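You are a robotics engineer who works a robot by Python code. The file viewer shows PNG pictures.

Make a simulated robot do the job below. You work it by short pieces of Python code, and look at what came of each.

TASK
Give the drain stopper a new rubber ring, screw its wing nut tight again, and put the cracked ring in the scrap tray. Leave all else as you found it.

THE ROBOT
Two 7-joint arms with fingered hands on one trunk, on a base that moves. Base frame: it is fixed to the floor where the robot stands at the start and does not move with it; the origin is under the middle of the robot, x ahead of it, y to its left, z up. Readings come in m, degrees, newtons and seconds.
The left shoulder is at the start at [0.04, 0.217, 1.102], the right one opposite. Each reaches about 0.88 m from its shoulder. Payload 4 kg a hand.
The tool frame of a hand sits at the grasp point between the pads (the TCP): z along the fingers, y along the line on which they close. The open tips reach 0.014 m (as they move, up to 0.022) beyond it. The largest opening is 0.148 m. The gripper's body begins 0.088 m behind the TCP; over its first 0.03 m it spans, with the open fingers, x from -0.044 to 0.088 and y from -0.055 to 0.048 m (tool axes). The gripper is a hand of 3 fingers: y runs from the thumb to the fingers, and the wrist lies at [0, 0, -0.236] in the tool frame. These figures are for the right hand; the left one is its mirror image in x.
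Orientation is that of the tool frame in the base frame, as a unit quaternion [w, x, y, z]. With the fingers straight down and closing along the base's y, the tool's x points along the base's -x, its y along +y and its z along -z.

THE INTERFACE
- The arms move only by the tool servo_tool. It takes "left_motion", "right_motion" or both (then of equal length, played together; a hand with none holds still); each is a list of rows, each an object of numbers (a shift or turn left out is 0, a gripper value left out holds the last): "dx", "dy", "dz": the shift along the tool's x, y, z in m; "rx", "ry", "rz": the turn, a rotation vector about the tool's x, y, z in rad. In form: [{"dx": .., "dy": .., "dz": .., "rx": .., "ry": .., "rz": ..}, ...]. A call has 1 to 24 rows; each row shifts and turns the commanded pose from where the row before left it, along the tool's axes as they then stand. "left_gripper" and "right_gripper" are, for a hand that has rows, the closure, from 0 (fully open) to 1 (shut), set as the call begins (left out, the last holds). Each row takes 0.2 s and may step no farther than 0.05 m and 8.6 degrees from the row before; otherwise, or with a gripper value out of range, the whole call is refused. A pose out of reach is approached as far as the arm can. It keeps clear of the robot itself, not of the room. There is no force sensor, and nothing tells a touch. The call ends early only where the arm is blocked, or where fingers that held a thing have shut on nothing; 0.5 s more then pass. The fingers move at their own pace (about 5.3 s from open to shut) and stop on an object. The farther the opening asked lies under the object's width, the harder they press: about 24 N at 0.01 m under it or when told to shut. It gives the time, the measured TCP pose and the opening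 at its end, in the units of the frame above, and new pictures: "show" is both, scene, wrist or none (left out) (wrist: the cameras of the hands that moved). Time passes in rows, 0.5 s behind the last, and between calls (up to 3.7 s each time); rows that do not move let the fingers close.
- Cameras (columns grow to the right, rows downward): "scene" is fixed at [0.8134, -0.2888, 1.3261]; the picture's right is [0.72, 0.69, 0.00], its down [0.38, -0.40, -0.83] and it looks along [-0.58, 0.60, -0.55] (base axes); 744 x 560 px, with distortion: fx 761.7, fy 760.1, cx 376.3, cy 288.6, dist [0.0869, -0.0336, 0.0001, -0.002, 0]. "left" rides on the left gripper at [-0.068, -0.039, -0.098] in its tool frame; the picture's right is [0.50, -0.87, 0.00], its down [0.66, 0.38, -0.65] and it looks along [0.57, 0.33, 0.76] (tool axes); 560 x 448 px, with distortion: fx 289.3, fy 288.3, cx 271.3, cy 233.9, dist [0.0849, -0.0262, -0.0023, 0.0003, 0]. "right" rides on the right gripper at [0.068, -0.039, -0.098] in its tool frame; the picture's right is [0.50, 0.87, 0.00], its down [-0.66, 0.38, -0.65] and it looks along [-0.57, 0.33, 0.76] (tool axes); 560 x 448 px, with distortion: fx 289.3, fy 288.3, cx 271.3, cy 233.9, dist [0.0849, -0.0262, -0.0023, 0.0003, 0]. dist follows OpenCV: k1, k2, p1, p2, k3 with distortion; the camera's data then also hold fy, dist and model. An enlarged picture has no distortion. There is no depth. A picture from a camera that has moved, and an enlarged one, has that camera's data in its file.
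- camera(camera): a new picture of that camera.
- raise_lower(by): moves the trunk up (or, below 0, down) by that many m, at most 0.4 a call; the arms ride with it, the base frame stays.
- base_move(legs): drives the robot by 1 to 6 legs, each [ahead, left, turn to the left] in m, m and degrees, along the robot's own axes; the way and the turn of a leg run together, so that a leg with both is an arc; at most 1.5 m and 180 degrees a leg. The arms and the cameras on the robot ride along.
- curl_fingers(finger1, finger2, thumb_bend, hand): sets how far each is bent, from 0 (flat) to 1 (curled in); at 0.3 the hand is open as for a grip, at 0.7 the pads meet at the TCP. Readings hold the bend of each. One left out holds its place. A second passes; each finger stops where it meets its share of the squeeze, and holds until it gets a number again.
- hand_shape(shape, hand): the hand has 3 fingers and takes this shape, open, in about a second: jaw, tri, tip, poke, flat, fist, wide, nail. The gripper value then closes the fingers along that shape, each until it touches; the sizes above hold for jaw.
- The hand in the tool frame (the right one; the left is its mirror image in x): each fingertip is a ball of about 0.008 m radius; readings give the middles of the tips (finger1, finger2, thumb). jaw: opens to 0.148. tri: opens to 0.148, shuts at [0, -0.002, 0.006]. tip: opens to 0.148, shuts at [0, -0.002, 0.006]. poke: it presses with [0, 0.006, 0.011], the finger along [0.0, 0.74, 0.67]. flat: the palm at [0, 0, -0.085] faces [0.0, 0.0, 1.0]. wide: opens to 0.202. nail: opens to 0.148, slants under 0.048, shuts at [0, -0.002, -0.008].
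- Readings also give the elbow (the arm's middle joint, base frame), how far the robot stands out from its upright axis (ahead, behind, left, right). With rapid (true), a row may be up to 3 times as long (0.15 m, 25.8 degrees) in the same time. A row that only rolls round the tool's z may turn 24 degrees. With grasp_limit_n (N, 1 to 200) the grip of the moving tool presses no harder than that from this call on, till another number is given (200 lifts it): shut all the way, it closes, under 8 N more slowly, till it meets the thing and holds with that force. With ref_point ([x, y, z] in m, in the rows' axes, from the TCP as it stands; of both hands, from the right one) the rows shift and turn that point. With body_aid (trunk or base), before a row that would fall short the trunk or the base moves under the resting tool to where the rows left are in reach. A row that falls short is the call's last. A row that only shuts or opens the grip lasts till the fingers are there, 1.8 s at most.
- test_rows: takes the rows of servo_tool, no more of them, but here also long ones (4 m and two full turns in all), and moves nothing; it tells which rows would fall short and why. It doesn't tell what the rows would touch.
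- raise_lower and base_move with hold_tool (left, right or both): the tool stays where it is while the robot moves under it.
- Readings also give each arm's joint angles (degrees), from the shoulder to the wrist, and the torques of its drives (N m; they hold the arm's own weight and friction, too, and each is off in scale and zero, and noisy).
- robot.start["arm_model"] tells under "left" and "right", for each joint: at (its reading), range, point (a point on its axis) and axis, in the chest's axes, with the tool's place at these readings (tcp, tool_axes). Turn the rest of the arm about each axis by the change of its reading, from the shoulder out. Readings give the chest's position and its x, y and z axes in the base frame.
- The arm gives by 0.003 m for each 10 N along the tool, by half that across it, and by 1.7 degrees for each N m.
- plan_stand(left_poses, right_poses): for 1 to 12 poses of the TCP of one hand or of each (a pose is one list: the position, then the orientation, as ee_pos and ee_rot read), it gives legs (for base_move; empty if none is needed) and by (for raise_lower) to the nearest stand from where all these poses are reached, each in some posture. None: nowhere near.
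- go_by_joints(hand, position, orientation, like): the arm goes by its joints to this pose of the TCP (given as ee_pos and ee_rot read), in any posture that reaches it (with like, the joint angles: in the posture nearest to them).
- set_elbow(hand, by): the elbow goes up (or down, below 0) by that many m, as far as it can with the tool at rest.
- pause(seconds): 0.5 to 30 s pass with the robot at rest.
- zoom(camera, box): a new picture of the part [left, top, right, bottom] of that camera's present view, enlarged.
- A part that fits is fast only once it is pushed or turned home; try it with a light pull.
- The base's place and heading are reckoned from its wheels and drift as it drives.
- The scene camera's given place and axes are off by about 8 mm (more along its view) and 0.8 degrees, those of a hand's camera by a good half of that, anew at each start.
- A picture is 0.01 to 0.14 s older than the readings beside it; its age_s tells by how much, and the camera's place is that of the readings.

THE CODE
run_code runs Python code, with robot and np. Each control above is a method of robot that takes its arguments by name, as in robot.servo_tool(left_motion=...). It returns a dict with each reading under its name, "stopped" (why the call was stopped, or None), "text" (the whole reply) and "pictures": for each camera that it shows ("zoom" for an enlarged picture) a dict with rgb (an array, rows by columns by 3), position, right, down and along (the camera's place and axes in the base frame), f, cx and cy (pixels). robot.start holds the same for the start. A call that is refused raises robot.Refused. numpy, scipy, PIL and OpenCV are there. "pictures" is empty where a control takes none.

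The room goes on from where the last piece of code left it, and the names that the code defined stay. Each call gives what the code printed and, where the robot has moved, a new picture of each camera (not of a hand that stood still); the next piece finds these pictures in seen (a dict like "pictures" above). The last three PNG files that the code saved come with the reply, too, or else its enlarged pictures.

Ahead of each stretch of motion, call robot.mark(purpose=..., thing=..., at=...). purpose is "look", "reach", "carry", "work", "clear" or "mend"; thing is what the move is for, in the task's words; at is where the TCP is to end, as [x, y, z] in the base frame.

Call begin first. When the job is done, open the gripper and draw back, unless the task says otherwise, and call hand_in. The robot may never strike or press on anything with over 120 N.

Request:
begin()

```text
The code runs in /workdir/runs/start0.
time_s: 0.0
left_ee_pos: [0.3844, 0.2398, 1.064]
left_ee_rot: [0.0, 0.0, 1.0, 0.0]
left_grip_width: 0.148
left_shape: jaw
left_bend: [0.3, 0.3, 0.3]
left_fingertips: [[-0.071, 0.0415, 0.0063], [0.0705, 0.041, 0.0065], [-0.0004, -0.0818, 0.0061]]
left_joint angles: [114.5, 50.7, -81.7, 117.1, -113.3, 134.8, -68.8]
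left_joint torques: [12.82, -4.01, 5.69, -1.6, 0.0, -0.08, 0.05]
left_elbow: [0.2699, 0.4795, 1.211]
right_ee_pos: [0.4479, -0.0637, 1.066]
right_ee_rot: [-0.001, 0.002, 1.0, 0.0]
right_grip_width: 0.148
right_shape: jaw
right_bend: [0.3, 0.3, 0.3]
right_fingertips: [[0.071, 0.0406, 0.0061], [-0.0711, 0.0416, 0.0052], [0.0005, -0.0817, 0.0062]]
right_joint angles: [111.7, 21.6, -82.7, 96.9, -113.3, 127.7, 123.6]
right_joint torques: [18.49, -0.88, 7.6, -2.36, 0.04, 0.07, 0.17]
right_elbow: [0.3641, -0.3233, 1.2338]
trunk travel left (down, up): [-0.272, 0.234]
robot x, y, heading: [-0.0012, -0.0021, 0.2]
stands out: [0.531, 0.276, 0.549, 0.386]
chest position: [0.0057, 0.001, 1.1024]
chest axes: [[1.0, 0.0, -0.0043], [0.0, 1.0, -0.0009], [0.0043, 0.0009, 1.0]]
at 0 s; pictures: scene, right, left
```

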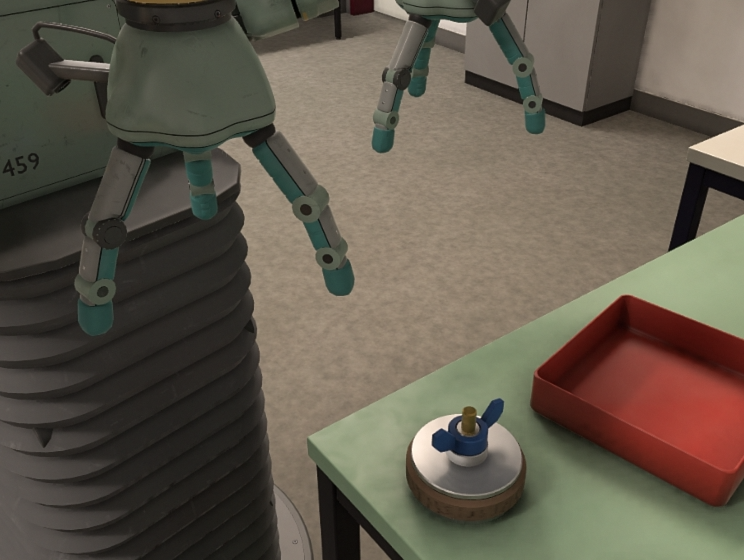

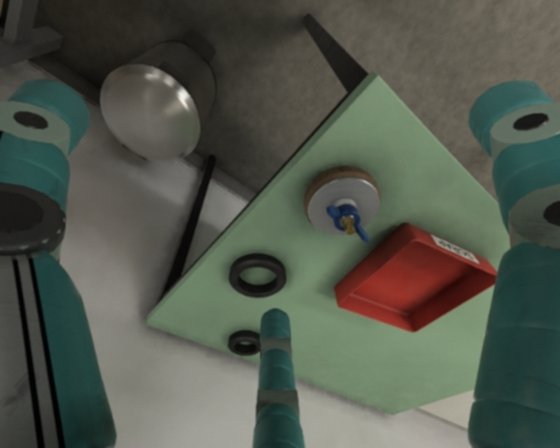

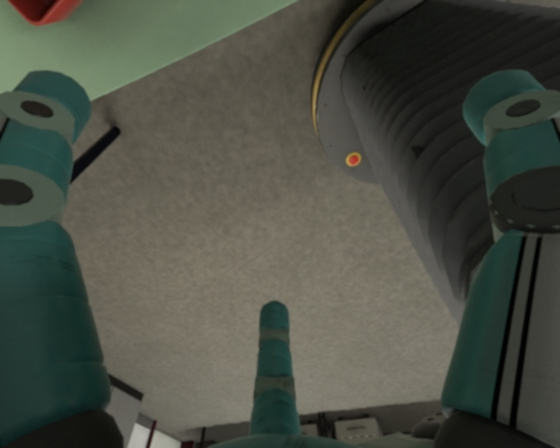

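```python
import json, cv2
from PIL import Image
S=robot.start
print(S.keys())
for k,v in S['pictures'].items():
    print(k,{a:(b if a!='rgb' else b.shape) for a,b in v.items()})
print(json.dumps(S['arm_model'],default=str))
z1=robot.zoom(camera='scene',box=[380,380,560,535]); 
z2=robot.zoom(camera='right',box=[290,150,400,260])
z3=robot.zoom(camera='right',box=[200,240,330,370])
for i,z in enumerate([z1,z2,z3]):
    p=z['pictures']['zoom']; print({a:(b if a!='rgb' else b.shape) for a,b in p.items()})
    Image.fromarray(p['rgb']).save(f'z{i}.png')
```

```text
dict_keys(['stopped', 'text', 'time_s', 'left_ee_pos', 'left_ee_rot', 'left_grip_width', 'left_shape', 'left_bend', 'left_fingertips', 'left_joint angles', 'left_joint torques', 'left_elbow', 'right_ee_pos', 'right_ee_rot', 'right_grip_width', 'right_shape', 'right_bend', 'right_fingertips', 'right_joint angles', 'right_joint torques', 'right_elbow', 'trunk travel left (down, up)', 'robot x, y, heading', 'stands out', 'chest position', 'chest axes', 'pictures', 'arm_model'])
scene {'position': array([ 0.8134, -0.2888,  1.3261]), 'right': array([0.7218, 0.6922, 0.    ]), 'down': array([ 0.3819, -0.3982, -0.834 ]), 'along': array([-0.5773,  0.602 , -0.5517]), 'f': 761.7, 'cx': 376.3, 'cy': 288.6, 'fy': 760.1, 'dist': array([ 0.0869, -0.0336,  0.0001, -0.002 ,  0.    ]), 'model': 'radial', 'age_s': 0.05, 'rgb': (560, 744, 3)}
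right {'position': array([ 0.3804, -0.1028,  1.1642]), 'right': array([-4.964e-01,  8.681e-01,  6.000e-04]), 'down': array([0.658 , 0.376 , 0.6524]), 'along': array([ 0.5661,  0.3242, -0.7578]), 'f': 289.3, 'cx': 271.3, 'cy': 233.9, 'fy': 288.3, 'dist': array([ 0.0849, -0.0262, -0.0023,  0.0003,  0.    ]), 'model': 'radial', 'age_s': 0.055, 'rgb': (448, 560, 3)}
left {'position': array([0.4509, 0.2045, 1.1617]), 'right': array([-0.5004, -0.8658,  0.0011]), 'down': array([-0.6558,  0.3798,  0.6524]), 'along': array([-0.5653,  0.3258, -0.7578]), 'f': 289.3, 'cx': 271.3, 'cy': 233.9, 'fy': 288.3, 'dist': array([ 0.0849, -0.0262, -0.0023,  0.0003,  0.    ]), 'model': 'radial', 'age_s': 0.03, 'rgb': (448, 560, 3)}
{"left": {"at": [114.51, 50.75, -81.68, 117.1, -113.27, 134.8, -68.83], "range": [[-66.0, 170.0], [-23.0, 147.0], [-147.0, 147.0], [2.0, 144.0], [-164.0, 164.0], [-164.0, 164.0], [-172.0, 172.0]], "point": [[0.0352, 0.1454, 0.0011], [0.0352, 0.2156, 0.0012], [0.0982, 0.3004, 0.0303], [0.2642, 0.4795, 0.1118], [0.3153, 0.4107, 0.1501], [0.3726, 0.2388, 0.2031], [0.3731, 0.2387, 0.1482]], "axis": [[0.0, -1.0, -0.0009], [-0.4188, -0.0008, 0.9081], [-0.5746, -0.7741, -0.2657], [0.5161, -0.0908, -0.8517], [-0.3038, 0.9103, -0.2811], [0.3086, 0.8076, 0.5026], [-0.0085, 0.0003, 1.0]], "slides": [false, false, false, false, false, false, false], "tcp": [0.3747, 0.2387, -0.0325], "tool_axes": [[-1.0, 0.0002, -0.0085], [0.0002, 1.0, -0.0003], [0.0085, -0.0003, -1.0]]}, "right": {"at": [111.67, 21.62, -82.65, 96.93, -113.33, 127.73, 123.62], "range": [[-66.0, 170.0], [-23.0, 147.0], [-147.0, 147.0], [2.0, 144.0], [-164.0, 164.0], [-164.0, 164.0], [-172.0, 172.0]], "point": [[0.0352, -0.1474, 0.0008], [0.0352, -0.2175, 0.0008], [0.1297, -0.2579, 0.0388], [0.359, -0.3245, 0.1351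], [0.4022, -0.2469, 0.1652], [0.4372, -0.0656, 0.2053], [0.4376, -0.0655, 0.1503]], "axis": [[0.0, -1.0, -0.0009], [0.3732, 0.0008, -0.9277], [0.8625, -0.3688, 0.3466], [-0.4139, -0.1197, 0.9024], [0.1851, 0.9595, 0.2122], [-0.4742, 0.7237, -0.5015], [0.0065, 0.0024, -1.0]], "slides": [false, false, false, false, false, false, false], "tcp": [0.4387, -0.0651, -0.0304], "tool_axes": [[-1.0, 0.0029, -0.0065], [0.0028, 1.0, 0.0025], [0.0065, 0.0024, -1.0]]}}
{'position': array([ 0.8134, -0.2888,  1.3261]), 'right': array([0.7218, 0.6922, 0.    ]), 'down': array([ 0.3819, -0.3982, -0.834 ]), 'along': array([-0.5773,  0.602 , -0.5517]), 'f': 2797.8, 'cx': 29.2, 'cy': -334.7, 'age_s': 0.05, 'rgb': (564, 744, 3)}
{'position': array([ 0.3804, -0.1028,  1.1642]), 'right': array([-4.964e-01,  8.681e-01,  6.000e-04]), 'down': array([0.658 , 0.376 , 0.6524]), 'along': array([ 0.5661,  0.3242, -0.7578]), 'f': 1175.7, 'cx': -15.1, 'cy': 339.1, 'age_s': 0.055, 'rgb': (445, 560, 3)}
{'position': array([ 0.3804, -0.1028,  1.1642]), 'right': array([-4.964e-01,  8.681e-01,  6.000e-04]), 'down': array([0.658 , 0.376 , 0.6524]), 'along': array([ 0.5661,  0.3242, -0.7578]), 'f': 1002.0, 'cx': 301.5, 'cy': -21.3, 'age_s': 0.055, 'rgb': (445, 560, 3)}
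at 0 s; pictures: z0.png, z1.png, z2.png
```

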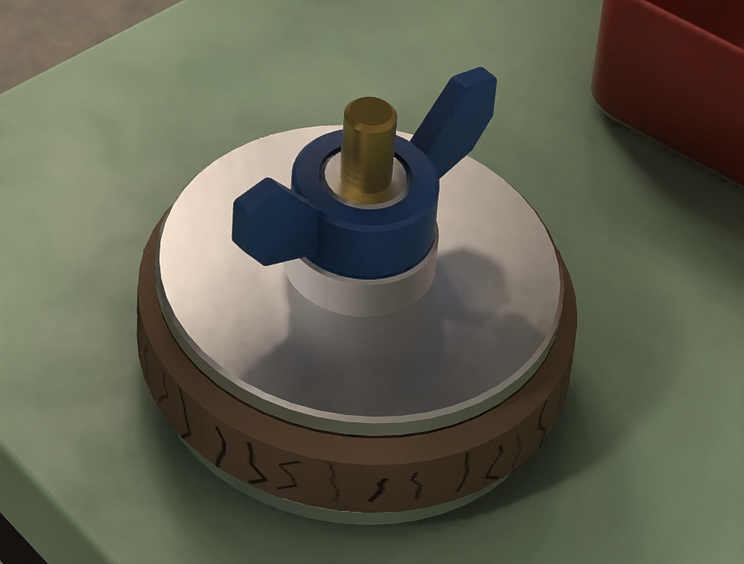

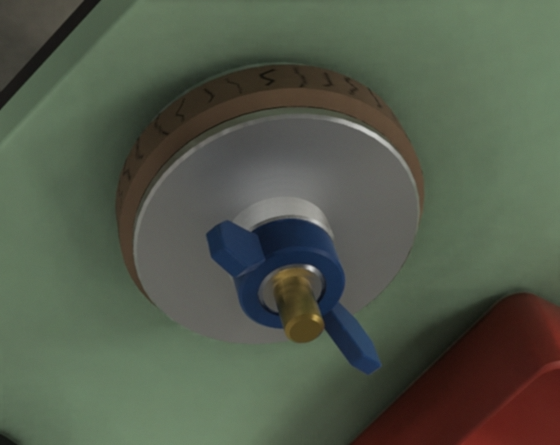

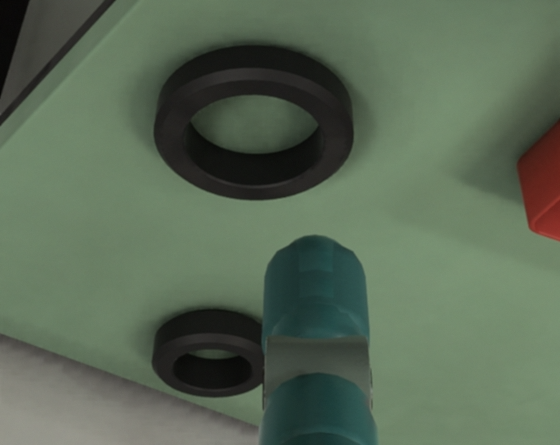

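```python
from scipy.spatial.transform import Rotation as Rot
from scipy.optimize import least_squares
def ray(p,u,v):
    fx=p['f']; fy=p.get('fy',fx)
    if 'dist' in p and p['dist'] is not None:
        K=np.array([[fx,0,p['cx']],[0,fy,p['cy']],[0,0,1.]])
        x,y=cv2.undistortPoints(np.array([[[u,v]]],float),K,np.array(p['dist'],float))[0,0]
    else:
        x,y=(u-p['cx'])/fx,(v-p['cy'])/fy
    d=np.array(p['along'])+x*np.array(p['right'])+y*np.array(p['down'])
    return np.array(p['position'],float),d/np.linalg.norm(d)
def proj(p,X):
    X=np.atleast_2d(X)-np.array(p['position'])
    x=X@p['right'];y=X@p['down'];z=X@p['along']
    x=x/z;y=y/z
    if 'dist' in p:
        k1,k2,p1,p2,k3=p['dist']; r2=x*x+y*y; f=1+k1*r2+k2*r2*r2+k3*r2**3
        x,y=x*f+2*p1*x*y+p2*(r2+2*x*x), y*f+p1*(r2+2*y*y)+2*p2*x*y
    return np.c_[p['cx']+p['f']*x,p['cy']+p.get('fy',p['f'])*y]
def tri(*obs):
    A=np.zeros((3,3));b=np.zeros(3);R=[]
    for p,u,v in obs:
        o,d=ray(p,u,v);M=np.eye(3)-np.outer(d,d);A+=M;b+=M@o;R.append((o,M))
    X=np.linalg.solve(A,b)
    return X,[round(np.linalg.norm(M@(X-o)),4) for o,M in R]
def onz(p,u,v,z):
    o,d=ray(p,u,v);return o+d*(z-o[2])/d[2]
np.set_printoptions(precision=4,suppress=True)
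Z1,Z2,Z3=[z['pictures']['zoom'] for z in (z1,z2,z3)]
P=S['pictures']
print('stud top',tri((Z1,370,110),(Z2,304,328)))
print('wing far',tri((Z1,475,73),(Z2,371,365)))
print('wing near',tri((Z1,252,192),(Z2,216,240)))
print('table corner',tri((P['scene'],308,437),(P['right'],378,75)))
print('tray rim corner',tri((P['scene'],533,374),(P['right'],407,224)))
print('tray rim corner',tri((P['scene'],626,296),(P['right'],497,272)))
print('tray rim corner',tri((P['scene'],735,478),(P['right'],336,305)))
z4=robot.zoom(camera='right',box=[320,200,510,350]);Image.fromarray(z4['pictures']['zoom']['rgb']).save('z0.png')
z5=robot.zoom(camera='right',box=[130,60,520,448]);Image.fromarray(z5['pictures']['zoom']['rgb']).save('z1.png')
z6=robot.zoom(camera='scene',box=[410,385,530,475]);Image.fromarray(z6['pictures']['zoom']['rgb']).save('z2.png')
```

```text
stud top (array([0.5382, 0.1066, 0.8847]), [np.float64(0.0048), np.float64(0.0048)])
wing far (array([0.5437, 0.1413, 0.8772]), [np.float64(0.0044), np.float64(0.0044)])
wing near (array([0.5305, 0.0704, 0.8763]), [np.float64(0.0081), np.float64(0.0081)])
table corner (array([0.3948, 0.0463, 0.7994]), [np.float64(0.0057), np.float64(0.0057)])
tray rim corner (array([0.5218, 0.2235, 0.8313]), [np.float64(0.0165), np.float64(0.0165)])
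tray rim corner (array([0.5204, 0.4187, 0.833 ]), [np.float64(0.0101), np.float64(0.0101)])
tray rim corner (array([0.7176, 0.233 , 0.8414]), [np.float64(0.005), np.float64(0.005)])
at 0 s; pictures: z0.png, z1.png, z2.png
```

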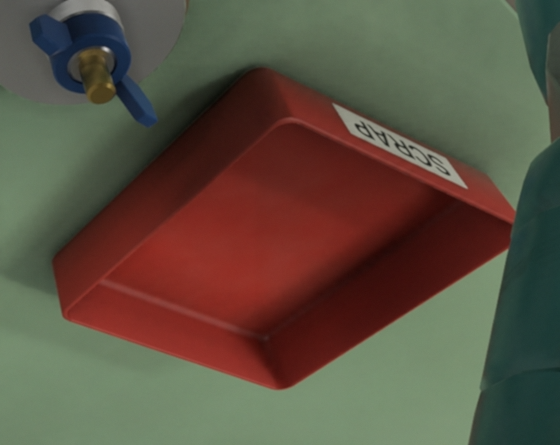

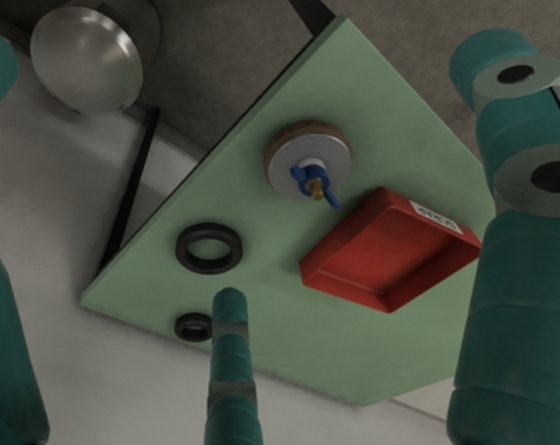

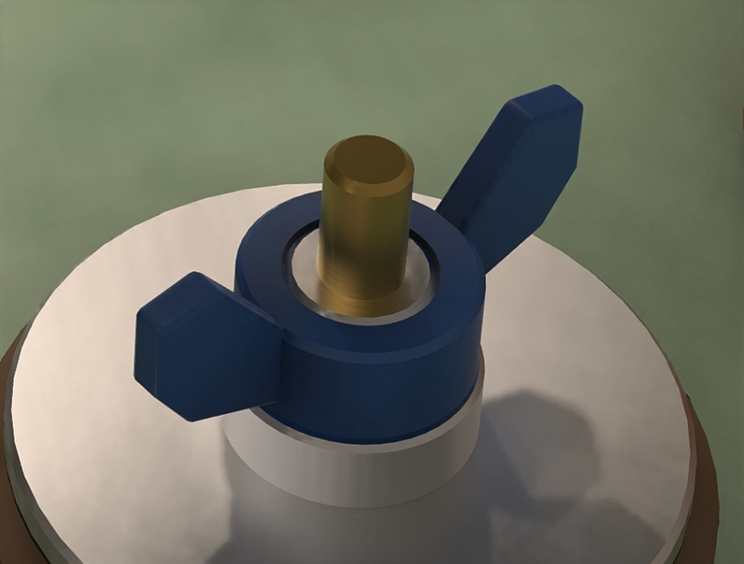

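```python
def Rq(q): return Rot.from_quat([q[1],q[2],q[3],q[0]]).as_matrix()
def qR(R):
    x,y,z,w=Rot.from_matrix(R).as_quat(); return [float(w),float(x),float(y),float(z)]
def tips(r,h):
    return np.array(r[h+'_ee_pos'])+np.array(r[h+'_fingertips'])@Rq(r[h+'_ee_rot']).T
tiles=[];TZ=[]
for h in ['right','left']:
    T=tips(S,h); uv=proj(P['scene'],T); print(h,T,uv)
    for X,(u,v) in zip(T,uv):
        z=robot.zoom(camera='scene',box=[u-62,v-56,u+62,v+37])['pictures']['zoom']
        TZ.append((X,z))
        im=z['rgb'].copy(); c=proj(z,X)[0]; rad=0.008*z['f']/((X-z['position'])@z['along'])
        cv2.circle(im,(int(c[0]),int(c[1])),int(rad),(255,0,0),1); print(c,rad,im.shape)
        tiles.append(cv2.resize(im,(744,558)))
Image.fromarray(np.vstack([np.hstack(tiles[:2]),np.hstack(tiles[2:4]),np.hstack(tiles[4:])])).save('z0.png')
```

```text
right [[ 0.3771 -0.0228  1.06  ]
 [ 0.5192 -0.0224  1.0607]
 [ 0.4471 -0.1454  1.0598]] [[196.7385 219.2596]
 [331.5729 293.2593]
 [ 89.5103 332.0454]]
[370.2424 339.4432] 66.20201348212257 (564, 744, 3)
[371.0268 339.0694] 76.89460780593649 (564, 744, 3)
[369.1949 339.1841] 83.77341014169933 (564, 744, 3)
left [[0.4554 0.2813 1.0577]
 [0.3139 0.2808 1.0575]
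 [0.3848 0.158  1.0579]] [[525.7001 135.3812]
 [409.3433  98.8734]
 [376.1502 153.3319]]
[373.1062 338.1917] 52.762527876643524 (564, 744, 3)
[372.1852 336.9794] 47.0887590752302 (564, 744, 3)
[371.4899 338.0073] 55.13551538545551 (564, 744, 3)
at 0 s; pictures: z0.png
```

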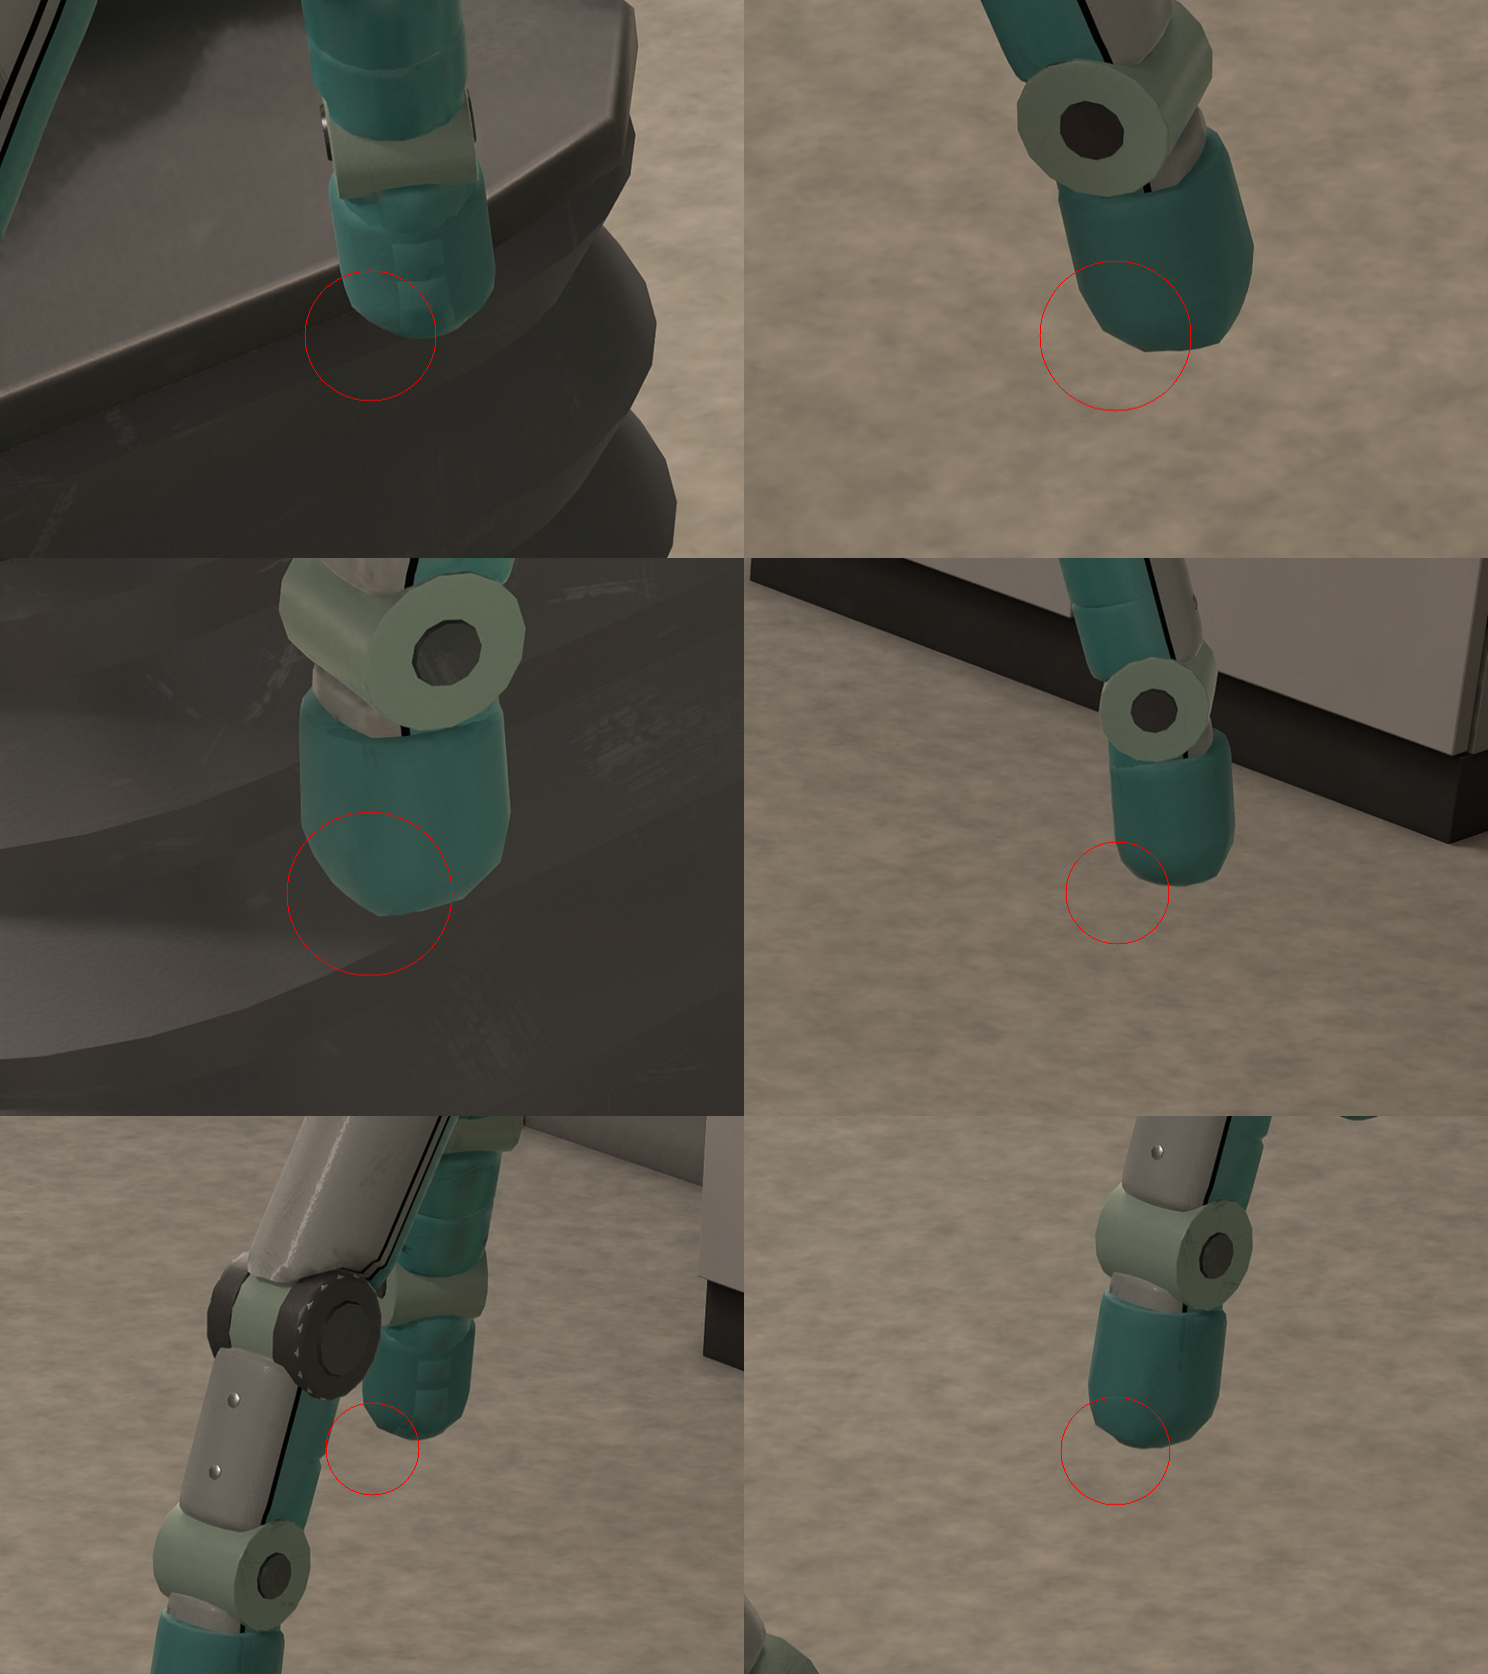

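```python
tiles=[];HZ=[]
nom={'right':np.array([[0.071,0.041,0.006],[-0.071,0.041,0.006],[0,-0.082,0.006]]),'left':np.array([[-0.071,0.041,0.006],[0.071,0.041,0.006],[0,-0.082,0.006]])}
for h in ['right','left']:
    T=np.array(S[h+'_ee_pos'])+nom[h]@Rq(S[h+'_ee_rot']).T; uv=proj(P[h],T); print(h,T,uv)
    Rt=Rq(S[h+'_ee_rot']); print('mount',Rt.T@(P[h]['position']-S[h+'_ee_pos']),Rt.T@P[h]['right'],Rt.T@P[h]['down'],Rt.T@P[h]['along'])
    for X,(u,v) in zip(T,uv):
        u=np.clip(u,70,490)
        z=robot.zoom(camera=h,box=[u-70,v-56,u+70,v+56])['pictures']['zoom']
        HZ.append((h,X,z))
        im=z['rgb'].copy(); c=proj(z,X)[0]
        d=X-z['position'];d/=np.linalg.norm(d);a=np.cross(d,[0,0,1]);a/=np.linalg.norm(a);b=np.cross(d,a)
        t=np.linspace(0,2*np.pi,60)[:,None]
        cv2.polylines(im,[proj(z,X+0.009*(np.cos(t)*a+np.sin(t)*b)).astype(np.int32)],True,(255,0,0),1); print(c,im.shape)
        tiles.append(cv2.resize(im,(560,445)))
Image.fromarray(np.vstack([np.hstack(tiles[:3]),np.hstack(tiles[3:])])).save('z0.png')
```

```text
right [[ 0.3771 -0.0224  1.0601]
 [ 0.5191 -0.023   1.0599]
 [ 0.4476 -0.1457  1.06  ]] [[480.8778 116.8684]
 [271.9399 317.8792]
 [ 64.3737 116.9315]]
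mount [ 0.0675 -0.0394 -0.0981] [0.4999 0.8661 0.0004] [-0.6552  0.3786 -0.6537] [-0.5663  0.3265  0.7567]
[284.2145 222.4228] (445, 560, 3)
[279.9291 225.2028] (445, 560, 3)
[254.6219 223.0479] (445, 560, 3)
left [[0.4554 0.2808 1.058 ]
 [0.3134 0.2808 1.058 ]
 [0.3844 0.1578 1.058 ]] [[ 66.4126 109.2395]
 [275.53   316.2378]
 [492.5906 108.277 ]]
mount [-0.0665 -0.0353 -0.0977] [ 0.5004 -0.8658 -0.0011] [ 0.6558  0.3798 -0.6524] [0.5653 0.3258 0.7578]
[262.175  222.6694] (445, 560, 3)
[280.1854 225.2793] (445, 560, 3)
[293.7022 222.7684] (445, 560, 3)
at 0 s; pictures: z0.png
```

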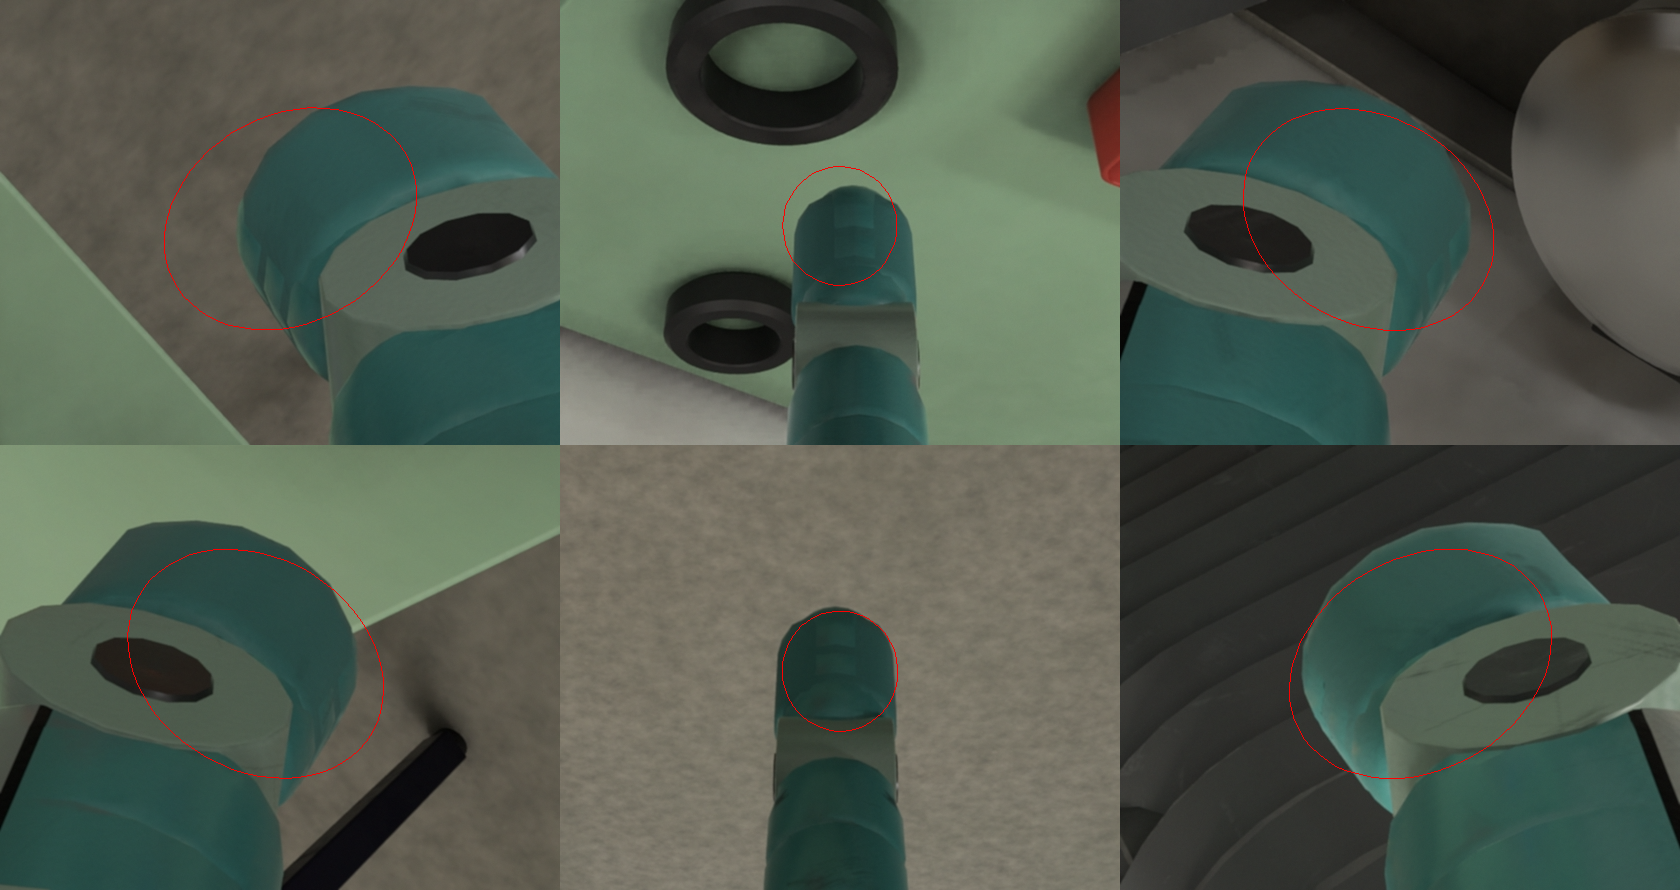

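```python
def zm(cam,box): return robot.zoom(camera=cam,box=[float(b) for b in box])['pictures']['zoom']
def save(im,i=0): Image.fromarray(im).save(f'z{i}.png')
def up(im,s=2): return cv2.resize(im,None,fx=s,fy=s,interpolation=cv2.INTER_CUBIC)
Z6=z6['pictures']['zoom']
A1=zm('scene',[270,400,394,493]); A2=zm('right',[330,40,423,115]); A3=zm('right',[298,170,391,245])
save(A1['rgb'],0); save(A2['rgb'],1); save(up(A3['rgb']),2)
for n,(u,v) in dict(c0=(378,75),c1=(146,321),c2=(392,414)).items(): print(n,onz(P['right'],u,v,0.80))
print('ring big',onz(Z3,254,137,0.82),'small',onz(Z3,211,368,0.82))
print('bin',onz(P['right'],150,110,0.3),onz(P['right'],175,80,0.0))
```

```text
c0 [0.3931 0.0402 0.8   ]
c1 [ 1.0081 -0.0596  0.8   ]
c2 [1.1469 0.8015 0.8   ]
ring big [0.745  0.0772 0.82  ] small [0.9718 0.1646 0.82  ]
bin [ 0.7947 -0.2597  0.3   ] [ 0.7907 -0.2632  0.    ]
at 0 s; pictures: z0.png, z1.png, z2.png
```

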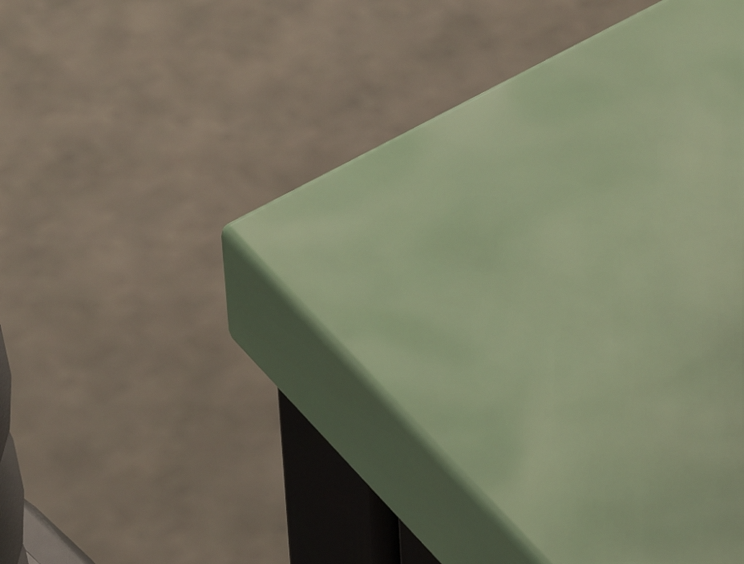

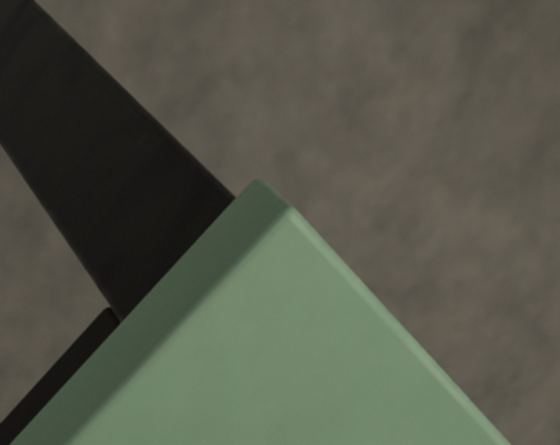

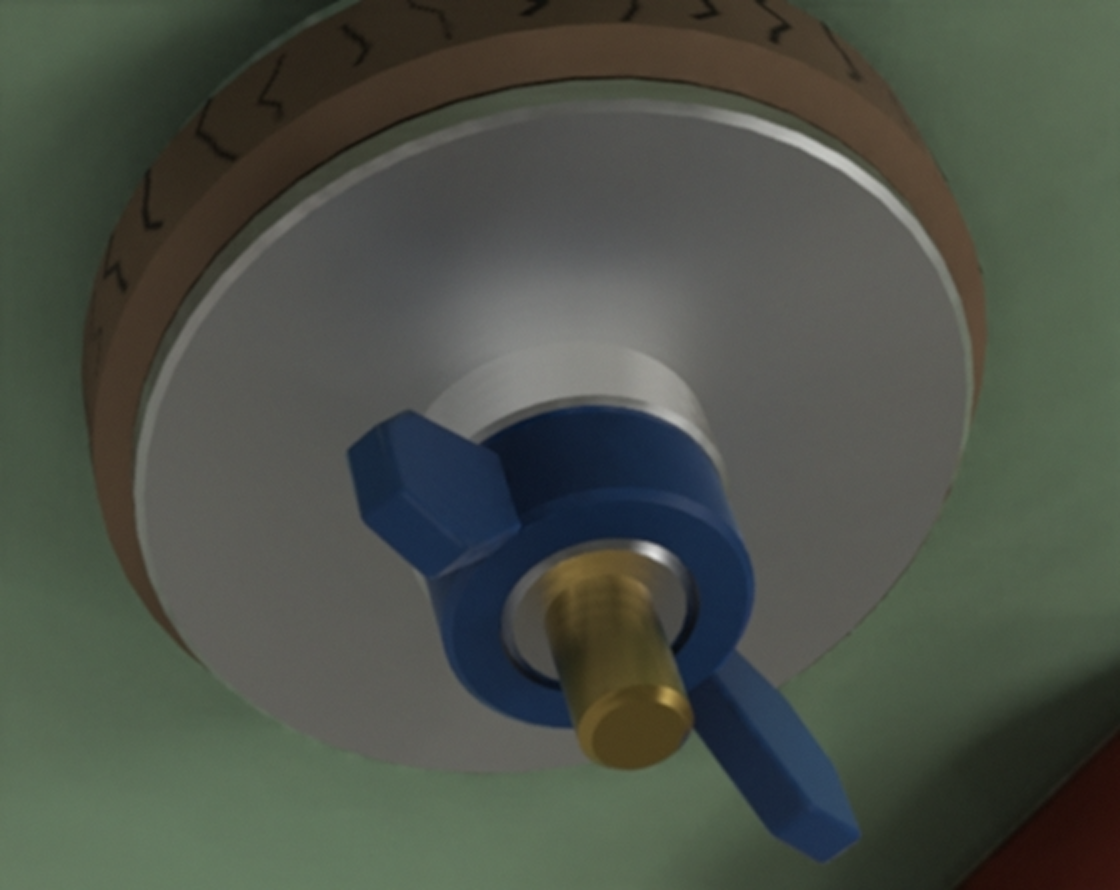

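```python
# camera corrections: 6 numbers in the camera's own axes (shift, rotvec)
def corr(p,c):
    q=dict(p);R=np.c_[p['right'],p['down'],p['along']]
    U,_,Vt=np.linalg.svd(R);R=U@Vt
    q['position']=np.array(p['position'])+R@c[:3];R2=R@Rot.from_rotvec(c[3:]).as_matrix()
    q['right'],q['down'],q['along']=R2.T;return q
ys=564/558
tipobs=[(0,'right',30,418,268),(1,'right',150,424,272),(2,'right',270,404,268),(3,'left',150,431,272),(4,'left',30,415,275),(5,'left',270,408,274)]
capS=[(1,'right',150,348,130),(2,'right',270,447,95),(3,'left',150,410,152),(5,'left',270,472,140),(4,'left',270,274,473)]
capH=[(0,'right',30,470,246),(2,'right',270,129,239),(3,'left',150,152,226),(5,'left',270,407,224)]
capF=[(1,'right',150,232,363,359,363),(4,'left',30,214,333,337,333)]
def fpt(r,h,ang,rad,z,w=0,cam=None):
    a=np.radians(ang);R=Rq(r[h+'_ee_rot']);e=np.array([np.cos(a),np.sin(a),0]);t=np.array([-np.sin(a),np.cos(a),0])
    X=np.array(r[h+'_ee_pos'])+R@(rad*e+[0,0,z]);T=R@t
    if cam is not None and T@(cam['position']-X)<0:T=-T
    return X+w*T
ties={'stud':[('scene',Z6,369,159),('right',A3,636/2,734/2)],
 'cornerT':[('scene',A1,226,229),('right',A2,291,208)],
 'cornerB':[('scene',A1,231,334),('right',A2,258,180)],
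 'crack1':[('scene',Z1,264,484),('right',A3,235/2,158/2)],
 'wingFarTop':[('scene',Z6,533,96),('right',A3,802/2,849/2)],
 }
ties.pop('crack1');ties.pop('wingFarTop')
names=list(ties)
def unpack(x): return dict(scene=x[0:6],right=x[6:12],left=x[12:18]),x[18:21],x[21:23],x[23],{n:x[24+3*i:27+3*i] for i,n in enumerate(names)}
def res(x):
    C,cap,tip,yaw,X=unpack(x);r=[]
    r+=list(C['scene']/np.array([.008,.008,.012,.014,.014,.014]))
    for h in('right','left'): r+=list(C[h]/np.array([.004,.004,.005,.008,.008,.008]))
    r+=[(tip[0]-.082)/.001,(tip[1]-.005)/.001]
    for i,h,a,u,v in tipobs:
        c=corr(TZ[i][1],C['scene']);r+=list((proj(c,fpt(S,h,a,*tip))[0]-[u,v*ys])/9)
    for i,h,a,u,v in capS:
        c=corr(TZ[i][1],C['scene']);r+=list((proj(c,fpt(S,h,a,*cap,cam=c))[0]-[u,v*ys])/5)
    for i,h,a,u,v in capH:
        c=corr(HZ[i][2],C[h]);r+=list((proj(c,fpt(S,h,a,*cap,cam=c))[0]-[u,v])/5)
    for i,h,a,u,v,u2,v2 in capF:
        c=corr(HZ[i][2],C[h]);pp=proj(c,np.array([fpt(S,h,a,cap[0],cap[1],s*cap[2]) for s in(1,-1)]));pp=pp[np.argsort(pp[:,0])]
        r+=list((pp.ravel()-[u,v,u2,v2])/4)
    for n in names:
        for k,p,u,v in ties[n]: r+=list((proj(corr(p,C[k]),X[n])[0]-[u,v])/2.5)
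    r+=list((X['cornerT']-X['cornerB'])[:2]/0.001)
    e1=np.array([np.cos(yaw),np.sin(yaw),0]);e2=np.array([-np.sin(yaw),np.cos(yaw),0]);c0=X['cornerT']
    for k,p,u,v,e,s in [('scene',P['scene'],743,215,e1,.002),('scene',A1,663,0,e1,.002),('scene',A1,548,563,e2,.002),('right',A2,510,444,e1,.002),('right',A2,40,444,e2,.002),('right',P['right'],146,321,e2,.005),('left',P['left'],92,100,e1,.003),('left',P['left'],298,0,e1,.003)]:
        r.append((onz(corr(p,C[k]),u,v,c0[2])-c0)@e/s)
    return np.array(r)
x0=np.r_[np.zeros(18),.08,-.018,.009,.082,.005,-.16,np.concatenate([tri(*[(p,u,v) for k,p,u,v in ties[n]])[0] for n in names])]
sol=least_squares(res,x0);CAL,cap,tip,yaw,X=unpack(sol.x)
print(CAL,cap,tip,np.degrees(yaw),X);print(np.round(sol.fun,1))
print(np.sqrt(np.diag(np.linalg.inv(sol.jac.T@sol.jac))))
```

```text
{'scene': array([ 0.0001,  0.0067,  0.0016, -0.0005, -0.0106,  0.0031]), 'right': array([-0.0022, -0.0008,  0.004 , -0.0039,  0.0023, -0.0015]), 'left': array([ 0.0009,  0.0013, -0.0005, -0.0059, -0.0023, -0.0019])} [ 0.0787 -0.0167  0.0085] [0.0829 0.0048] -8.83758178019001 {'stud': array([0.5383, 0.0997, 0.885 ]), 'cornerT': array([0.3967, 0.0395, 0.8002]), 'cornerB': array([0.3969, 0.0392, 0.7774])}
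[ 0.   0.8  0.1 -0.  -0.8  0.2 -0.6 -0.2  0.8 -0.5  0.3 -0.2  0.2  0.3
 -0.1 -0.7 -0.3 -0.2  0.9 -0.2 -0.1  0.  -0.3 -0.2  0.3 -0.3 -0.3  0.2
 -0.2  0.2  0.1  0.4  0.3  0.2 -0.2  0.2 -0.   0.5  0.1  0.8  0.1 -1.8
  0.1 -0.5  0.6  0.1 -0.1 -0.6 -0.5  0.2 -0.2  0.3 -1.1  0.4  0.7  0.4
  0.4  0.4  0.  -0.  -0.1 -0.1 -0.6  0.2 -0.   0.1  0.6 -0.3 -0.3 -0.6
 -0.2  0.3  0.  -0.4  0.3 -0.2 -2.3 -0.5 -0.6 -0.4]
[0.0019 0.0021 0.0023 0.0035 0.0033 0.0033 0.0007 0.0008 0.0012 0.0033
 0.0047 0.0027 0.001  0.0009 0.0012 0.0039 0.0069 0.0036 0.0004 0.0011
 0.0003 0.0005 0.001  0.0032 0.0009 0.0014 0.0017 0.0012 0.0016 0.0029
 0.0013 0.0017 0.0031]
at 0 s; pictures: none, as the robot has not moved
```

```python
def circ(c,r,z,n=120):
    t=np.linspace(0,2*np.pi,n);return np.c_[c[0]+r*np.cos(t),c[1]+r*np.sin(t),np.full(n,z)]
def drawc(im,p,pts,col=(255,0,0),s=1):
    cv2.polylines(im,[np.round(((proj(p,pts)+.5)*s-.5)*16).astype(np.int32)],False,col,1,cv2.LINE_AA,4)
cZ1=corr(Z1,CAL['scene']);cZ6=corr(Z6,CAL['scene']);cZ2=corr(Z2,CAL['right']);cA3=corr(A3,CAL['right']);cZ3=corr(Z3,CAL['right'])
C0=X['stud'][:2]
def fitcirc(obs,c=None,z=None,r=None,init=None):
    def un(x): return (x[:2] if c is None else c),(x[2] if r is None else r),(x[3] if z is None else z)
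    def f(x):
        cc,rr,zz=un(x)
        return np.r_[[np.linalg.norm(onz(p,u,v,zz)[:2]-cc)-rr for p,pts in obs for u,v in pts],1e-6*(x-x0)]
    x0=np.array(init if init is not None else [*C0,.04,.84])
    s=least_squares(f,x0,xtol=1e-12,ftol=1e-12,gtol=1e-14);cc,rr,zz=un(s.x);return np.round(cc,4),round(rr,4),round(zz,4),round(np.abs(s.fun).max(),4)
top=[(cZ1,[(160,258),(559,270),(360,416),(300,127),(235,384),(490,378),(500,172)]),(cA3,[(146/2,490/2),(966/2,380/2),(600/2,110/2),(490/2,772/2),(850/2,635/2),(240/2,692/2)])]
print('plate top',fitcirc(top),fitcirc(top,c=C0))
print('plate bottom edge',fitcirc([(cZ1,[(360,435),(250,409),(480,402)]),(cA3,[(600/2,79/2),(300/2,180/2)])],c=C0))
print('ring cyl top',fitcirc([(cZ1,[(360,465),(137,295),(577,305)]),(cA3,[(600/2,24/2),(300/2,118/2)])],c=C0))
print('ring cyl bottom',fitcirc([(cZ1,[(360,511),(250,488)]),(cZ2,[(280,63)])],c=C0,r=0.052))
print('base bottom',[fitcirc([(cZ1,[(360,525),(250,497)])],c=C0,r=r) for r in(.046,.048)])
print('collar bottom',fitcirc([(cZ6,[(355,508),(225,420),(479,425)]),(cA3,[(580/2,341/2)])],c=C0))
print('nut bottom',fitcirc([(cZ6,[(360,444),(270,418),(460,405)]),(cA3,[(600/2,405/2)])],c=C0))
print('nut top',fitcirc([(cZ6,[(360,352),(238,270),(484,275),(320,192)]),(cA3,[(610/2,500/2),(750/2,590/2),(550/2,726/2)])],c=C0))
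print('bore',fitcirc([(cZ6,[(360,324),(281,268),(441,272)])],c=C0))
print('steel',fitcirc([(cZ6,[(360,317),(291,270),(431,272)])],c=C0))
print('brass',fitcirc([(cZ6,[(362,299),(318,268),(406,270)])],c=C0))
for n,a,b in [('near top outer',(148,309),(383/2,510/2)),('near top inner',(200,273),(449/2,562/2)),('far top outer',(564,89),(840/2,848/2)),('far top inner',(520,107),(795/2,822/2)),('near outer low',(146,390),(375/2,437/2)),]:
    print(n,tri((cZ6,*a),(cA3,*b)))
ro=[(cZ3,[(254,197),(162,137),(345,135),(254,80)])];ri=[(cZ3,[(254,185),(186,138),(322,137),(254,95)])]
for z in(.818,.822,.826): print('new ring top',fitcirc(ro,z=z,init=[.74,.08,.04,z]),fitcirc(ri,z=z,init=[.74,.08,.04,z]), fitcirc([(cZ3,[(254,69),(154,130),(354,128)])],z=z-.005,init=[.74,.08,.04,z]))
print('small',fitcirc([(cZ3,[(211,331),(152,363),(211,396)])],z=.816,init=[.97,.16,.04,z]),onz(cZ3,152,363,.816),onz(cZ3,211,363,.816),onz(cZ3,172,368,.822),onz(cZ3,252,368,.822))
cS=corr(P['scene'],CAL['scene']);cR=corr(P['right'],CAL['right']);cZ4=corr(z4['pictures']['zoom'],CAL['right'])
print('tray',tri((cS,533,374),(cZ4,289,119)),tri((cS,626,296),(cZ4,520,235)))
for u,v in[(289,119),(63,317),(283,389),(520,235)]: print(onz(cZ4,u,v,.848))
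```

```text
plate top (array([0.538 , 0.0993]), np.float64(0.047), np.float64(0.8379), np.float64(0.0019)) (array([0.5383, 0.0997]), np.float64(0.047), np.float64(0.8375), np.float64(0.0023))
plate bottom edge (array([0.5383, 0.0997]), np.float64(0.0443), np.float64(0.8275), np.float64(0.002))
ring cyl top (array([0.5383, 0.0997]), np.float64(0.0519), np.float64(0.8273), np.float64(0.0004))
ring cyl bottom (array([0.5383, 0.0997]), 0.052, np.float64(0.811), np.float64(0.0006))
base bottom [(array([0.5383, 0.0997]), 0.046, np.float64(0.7995), np.float64(0.0002)), (array([0.5383, 0.0997]), 0.048, np.float64(0.802), np.float64(0.0))]
collar bottom (array([0.5383, 0.0997]), np.float64(0.0177), np.float64(0.8377), np.float64(0.0003))
nut bottom (array([0.5383, 0.0997]), np.float64(0.0165), np.float64(0.8484), np.float64(0.0004))
nut top (array([0.5383, 0.0997]), np.float64(0.0162), np.float64(0.8651), np.float64(0.0006))
bore (array([0.5383, 0.0997]), np.float64(0.0463), np.float64(0.818), np.float64(0.0085))
steel (array([0.5383, 0.0997]), np.float64(0.0439), np.float64(0.8204), np.float64(0.0072))
brass (array([0.5383, 0.0997]), np.float64(0.0351), np.float64(0.8299), np.float64(0.0045))
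near top outer (array([0.5314, 0.0626, 0.8788]), [np.float64(0.0002), np.float64(0.0002)])
near top inner (array([0.5327, 0.0717, 0.8799]), [np.float64(0.0), np.float64(0.0)])
far top outer (array([0.5442, 0.136 , 0.8775]), [np.float64(0.0001), np.float64(0.0001)])
far top inner (array([0.5429, 0.1277, 0.879 ]), [np.float64(0.0), np.float64(0.0)])
near outer low (array([0.5314, 0.0637, 0.8642]), [np.float64(0.0006), np.float64(0.0006)])
new ring top (array([0.752, 0.08 ]), np.float64(0.0478), 0.818, np.float64(0.0004)) (array([0.752 , 0.0802]), np.float64(0.0362), 0.818, np.float64(0.0004)) (array([0.7549, 0.0818]), np.float64(0.0534), 0.813, np.float64(0.0))
new ring top (array([0.7477, 0.0778]), np.float64(0.0473), 0.822, np.float64(0.0004)) (array([0.7477, 0.0781]), np.float64(0.0358), 0.822, np.float64(0.0003)) (array([0.7506, 0.0796]), np.float64(0.0528), 0.817, np.float64(0.0))
new ring top (array([0.7434, 0.0757]), np.float64(0.0467), 0.826, np.float64(0.0004)) (array([0.7434, 0.0759]), np.float64(0.0354), 0.826, np.float64(0.0003)) (array([0.7463, 0.0775]), np.float64(0.0522), 0.821, np.float64(0.0))
small (array([0.9743, 0.1704]), np.float64(0.0444), 0.816, np.float64(0.0)) [0.9939 0.1305 0.816 ] [0.974  0.1654 0.816 ] [0.9827 0.1409 0.822 ] [0.9559 0.1877 0.822 ]
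tray (array([0.5259, 0.2169, 0.8466]), [np.float64(0.0007), np.float64(0.0007)]) (array([0.5233, 0.3957, 0.8473]), [np.float64(0.0001), np.float64(0.0001)])
[0.5255 0.2165 0.848 ]
[0.7096 0.2233 0.848 ]
[0.7009 0.4034 0.848 ]
[0.523  0.3947 0.848 ]
at 0 s; pictures: none, as the robot has not moved
```

```python
cL=corr(P['left'],CAL['left'])
print('base',fitcirc([(cL,[(312,100),(320,55),(345,18),(320,150),(345,176)]),(cS,[(276,485),(300,515),(311,555)])],c=np.zeros(2),init=[0,0,.28,.25]))
print('leg',onz(cR,307,15,0.0),onz(cR,312,15,0.0), tri((corr(A1,CAL['scene']),400,522),(corr(A2,CAL['right']),110,308)))
def Rdown(yaw): return Rot.from_euler('z',yaw,degrees=True).as_matrix()@np.diag([-1.,1,-1])
def Rhold(th=42,yaw=-9): return Rot.from_euler('z',yaw,degrees=True).as_matrix()@Rot.from_euler('x',90-th,degrees=True).as_matrix()@np.diag([-1.,1,-1])
Rh=Rhold();print(Rh)
fw=np.array([Rh[0,2],Rh[1,2],0]);fw/=np.linalg.norm(fw)
Ph=np.r_[C0,0.819]-0.010*fw-Rh@[0,0.034,0.006];print(Ph)
LP=[[*C0,.863,*qR(Rdown(-40))],[.743,.076,.819,*qR(Rdown(0))],[.743,.076,.92,*qR(Rdown(0))],[.615,.31,.83,*qR(Rdown(0))]]
print(robot.plan_stand(left_poses=[[float(a) for a in p] for p in LP],right_poses=[[float(a) for a in [*Ph,*qR(Rh)]]])['text'])
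```

```text
base (array([0., 0.]), np.float64(0.2847), np.float64(0.2127), np.float64(0.0146))
leg [0.4134 0.0439 0.    ] [0.4057 0.0575 0.    ] (array([0.4325, 0.0389, 0.7587]), [np.float64(0.0026), np.float64(0.0026)])
[[-0.9877  0.1047  0.1163]
 [ 0.1564  0.6609  0.734 ]
 [ 0.      0.7431 -0.6691]]
[0.5325 0.063  0.7977]
legs: [[0.15, -0.15, 0.0], [0.0, 0.0, -15.0]]
by: 0.0
at 0 s; pictures: scene
```

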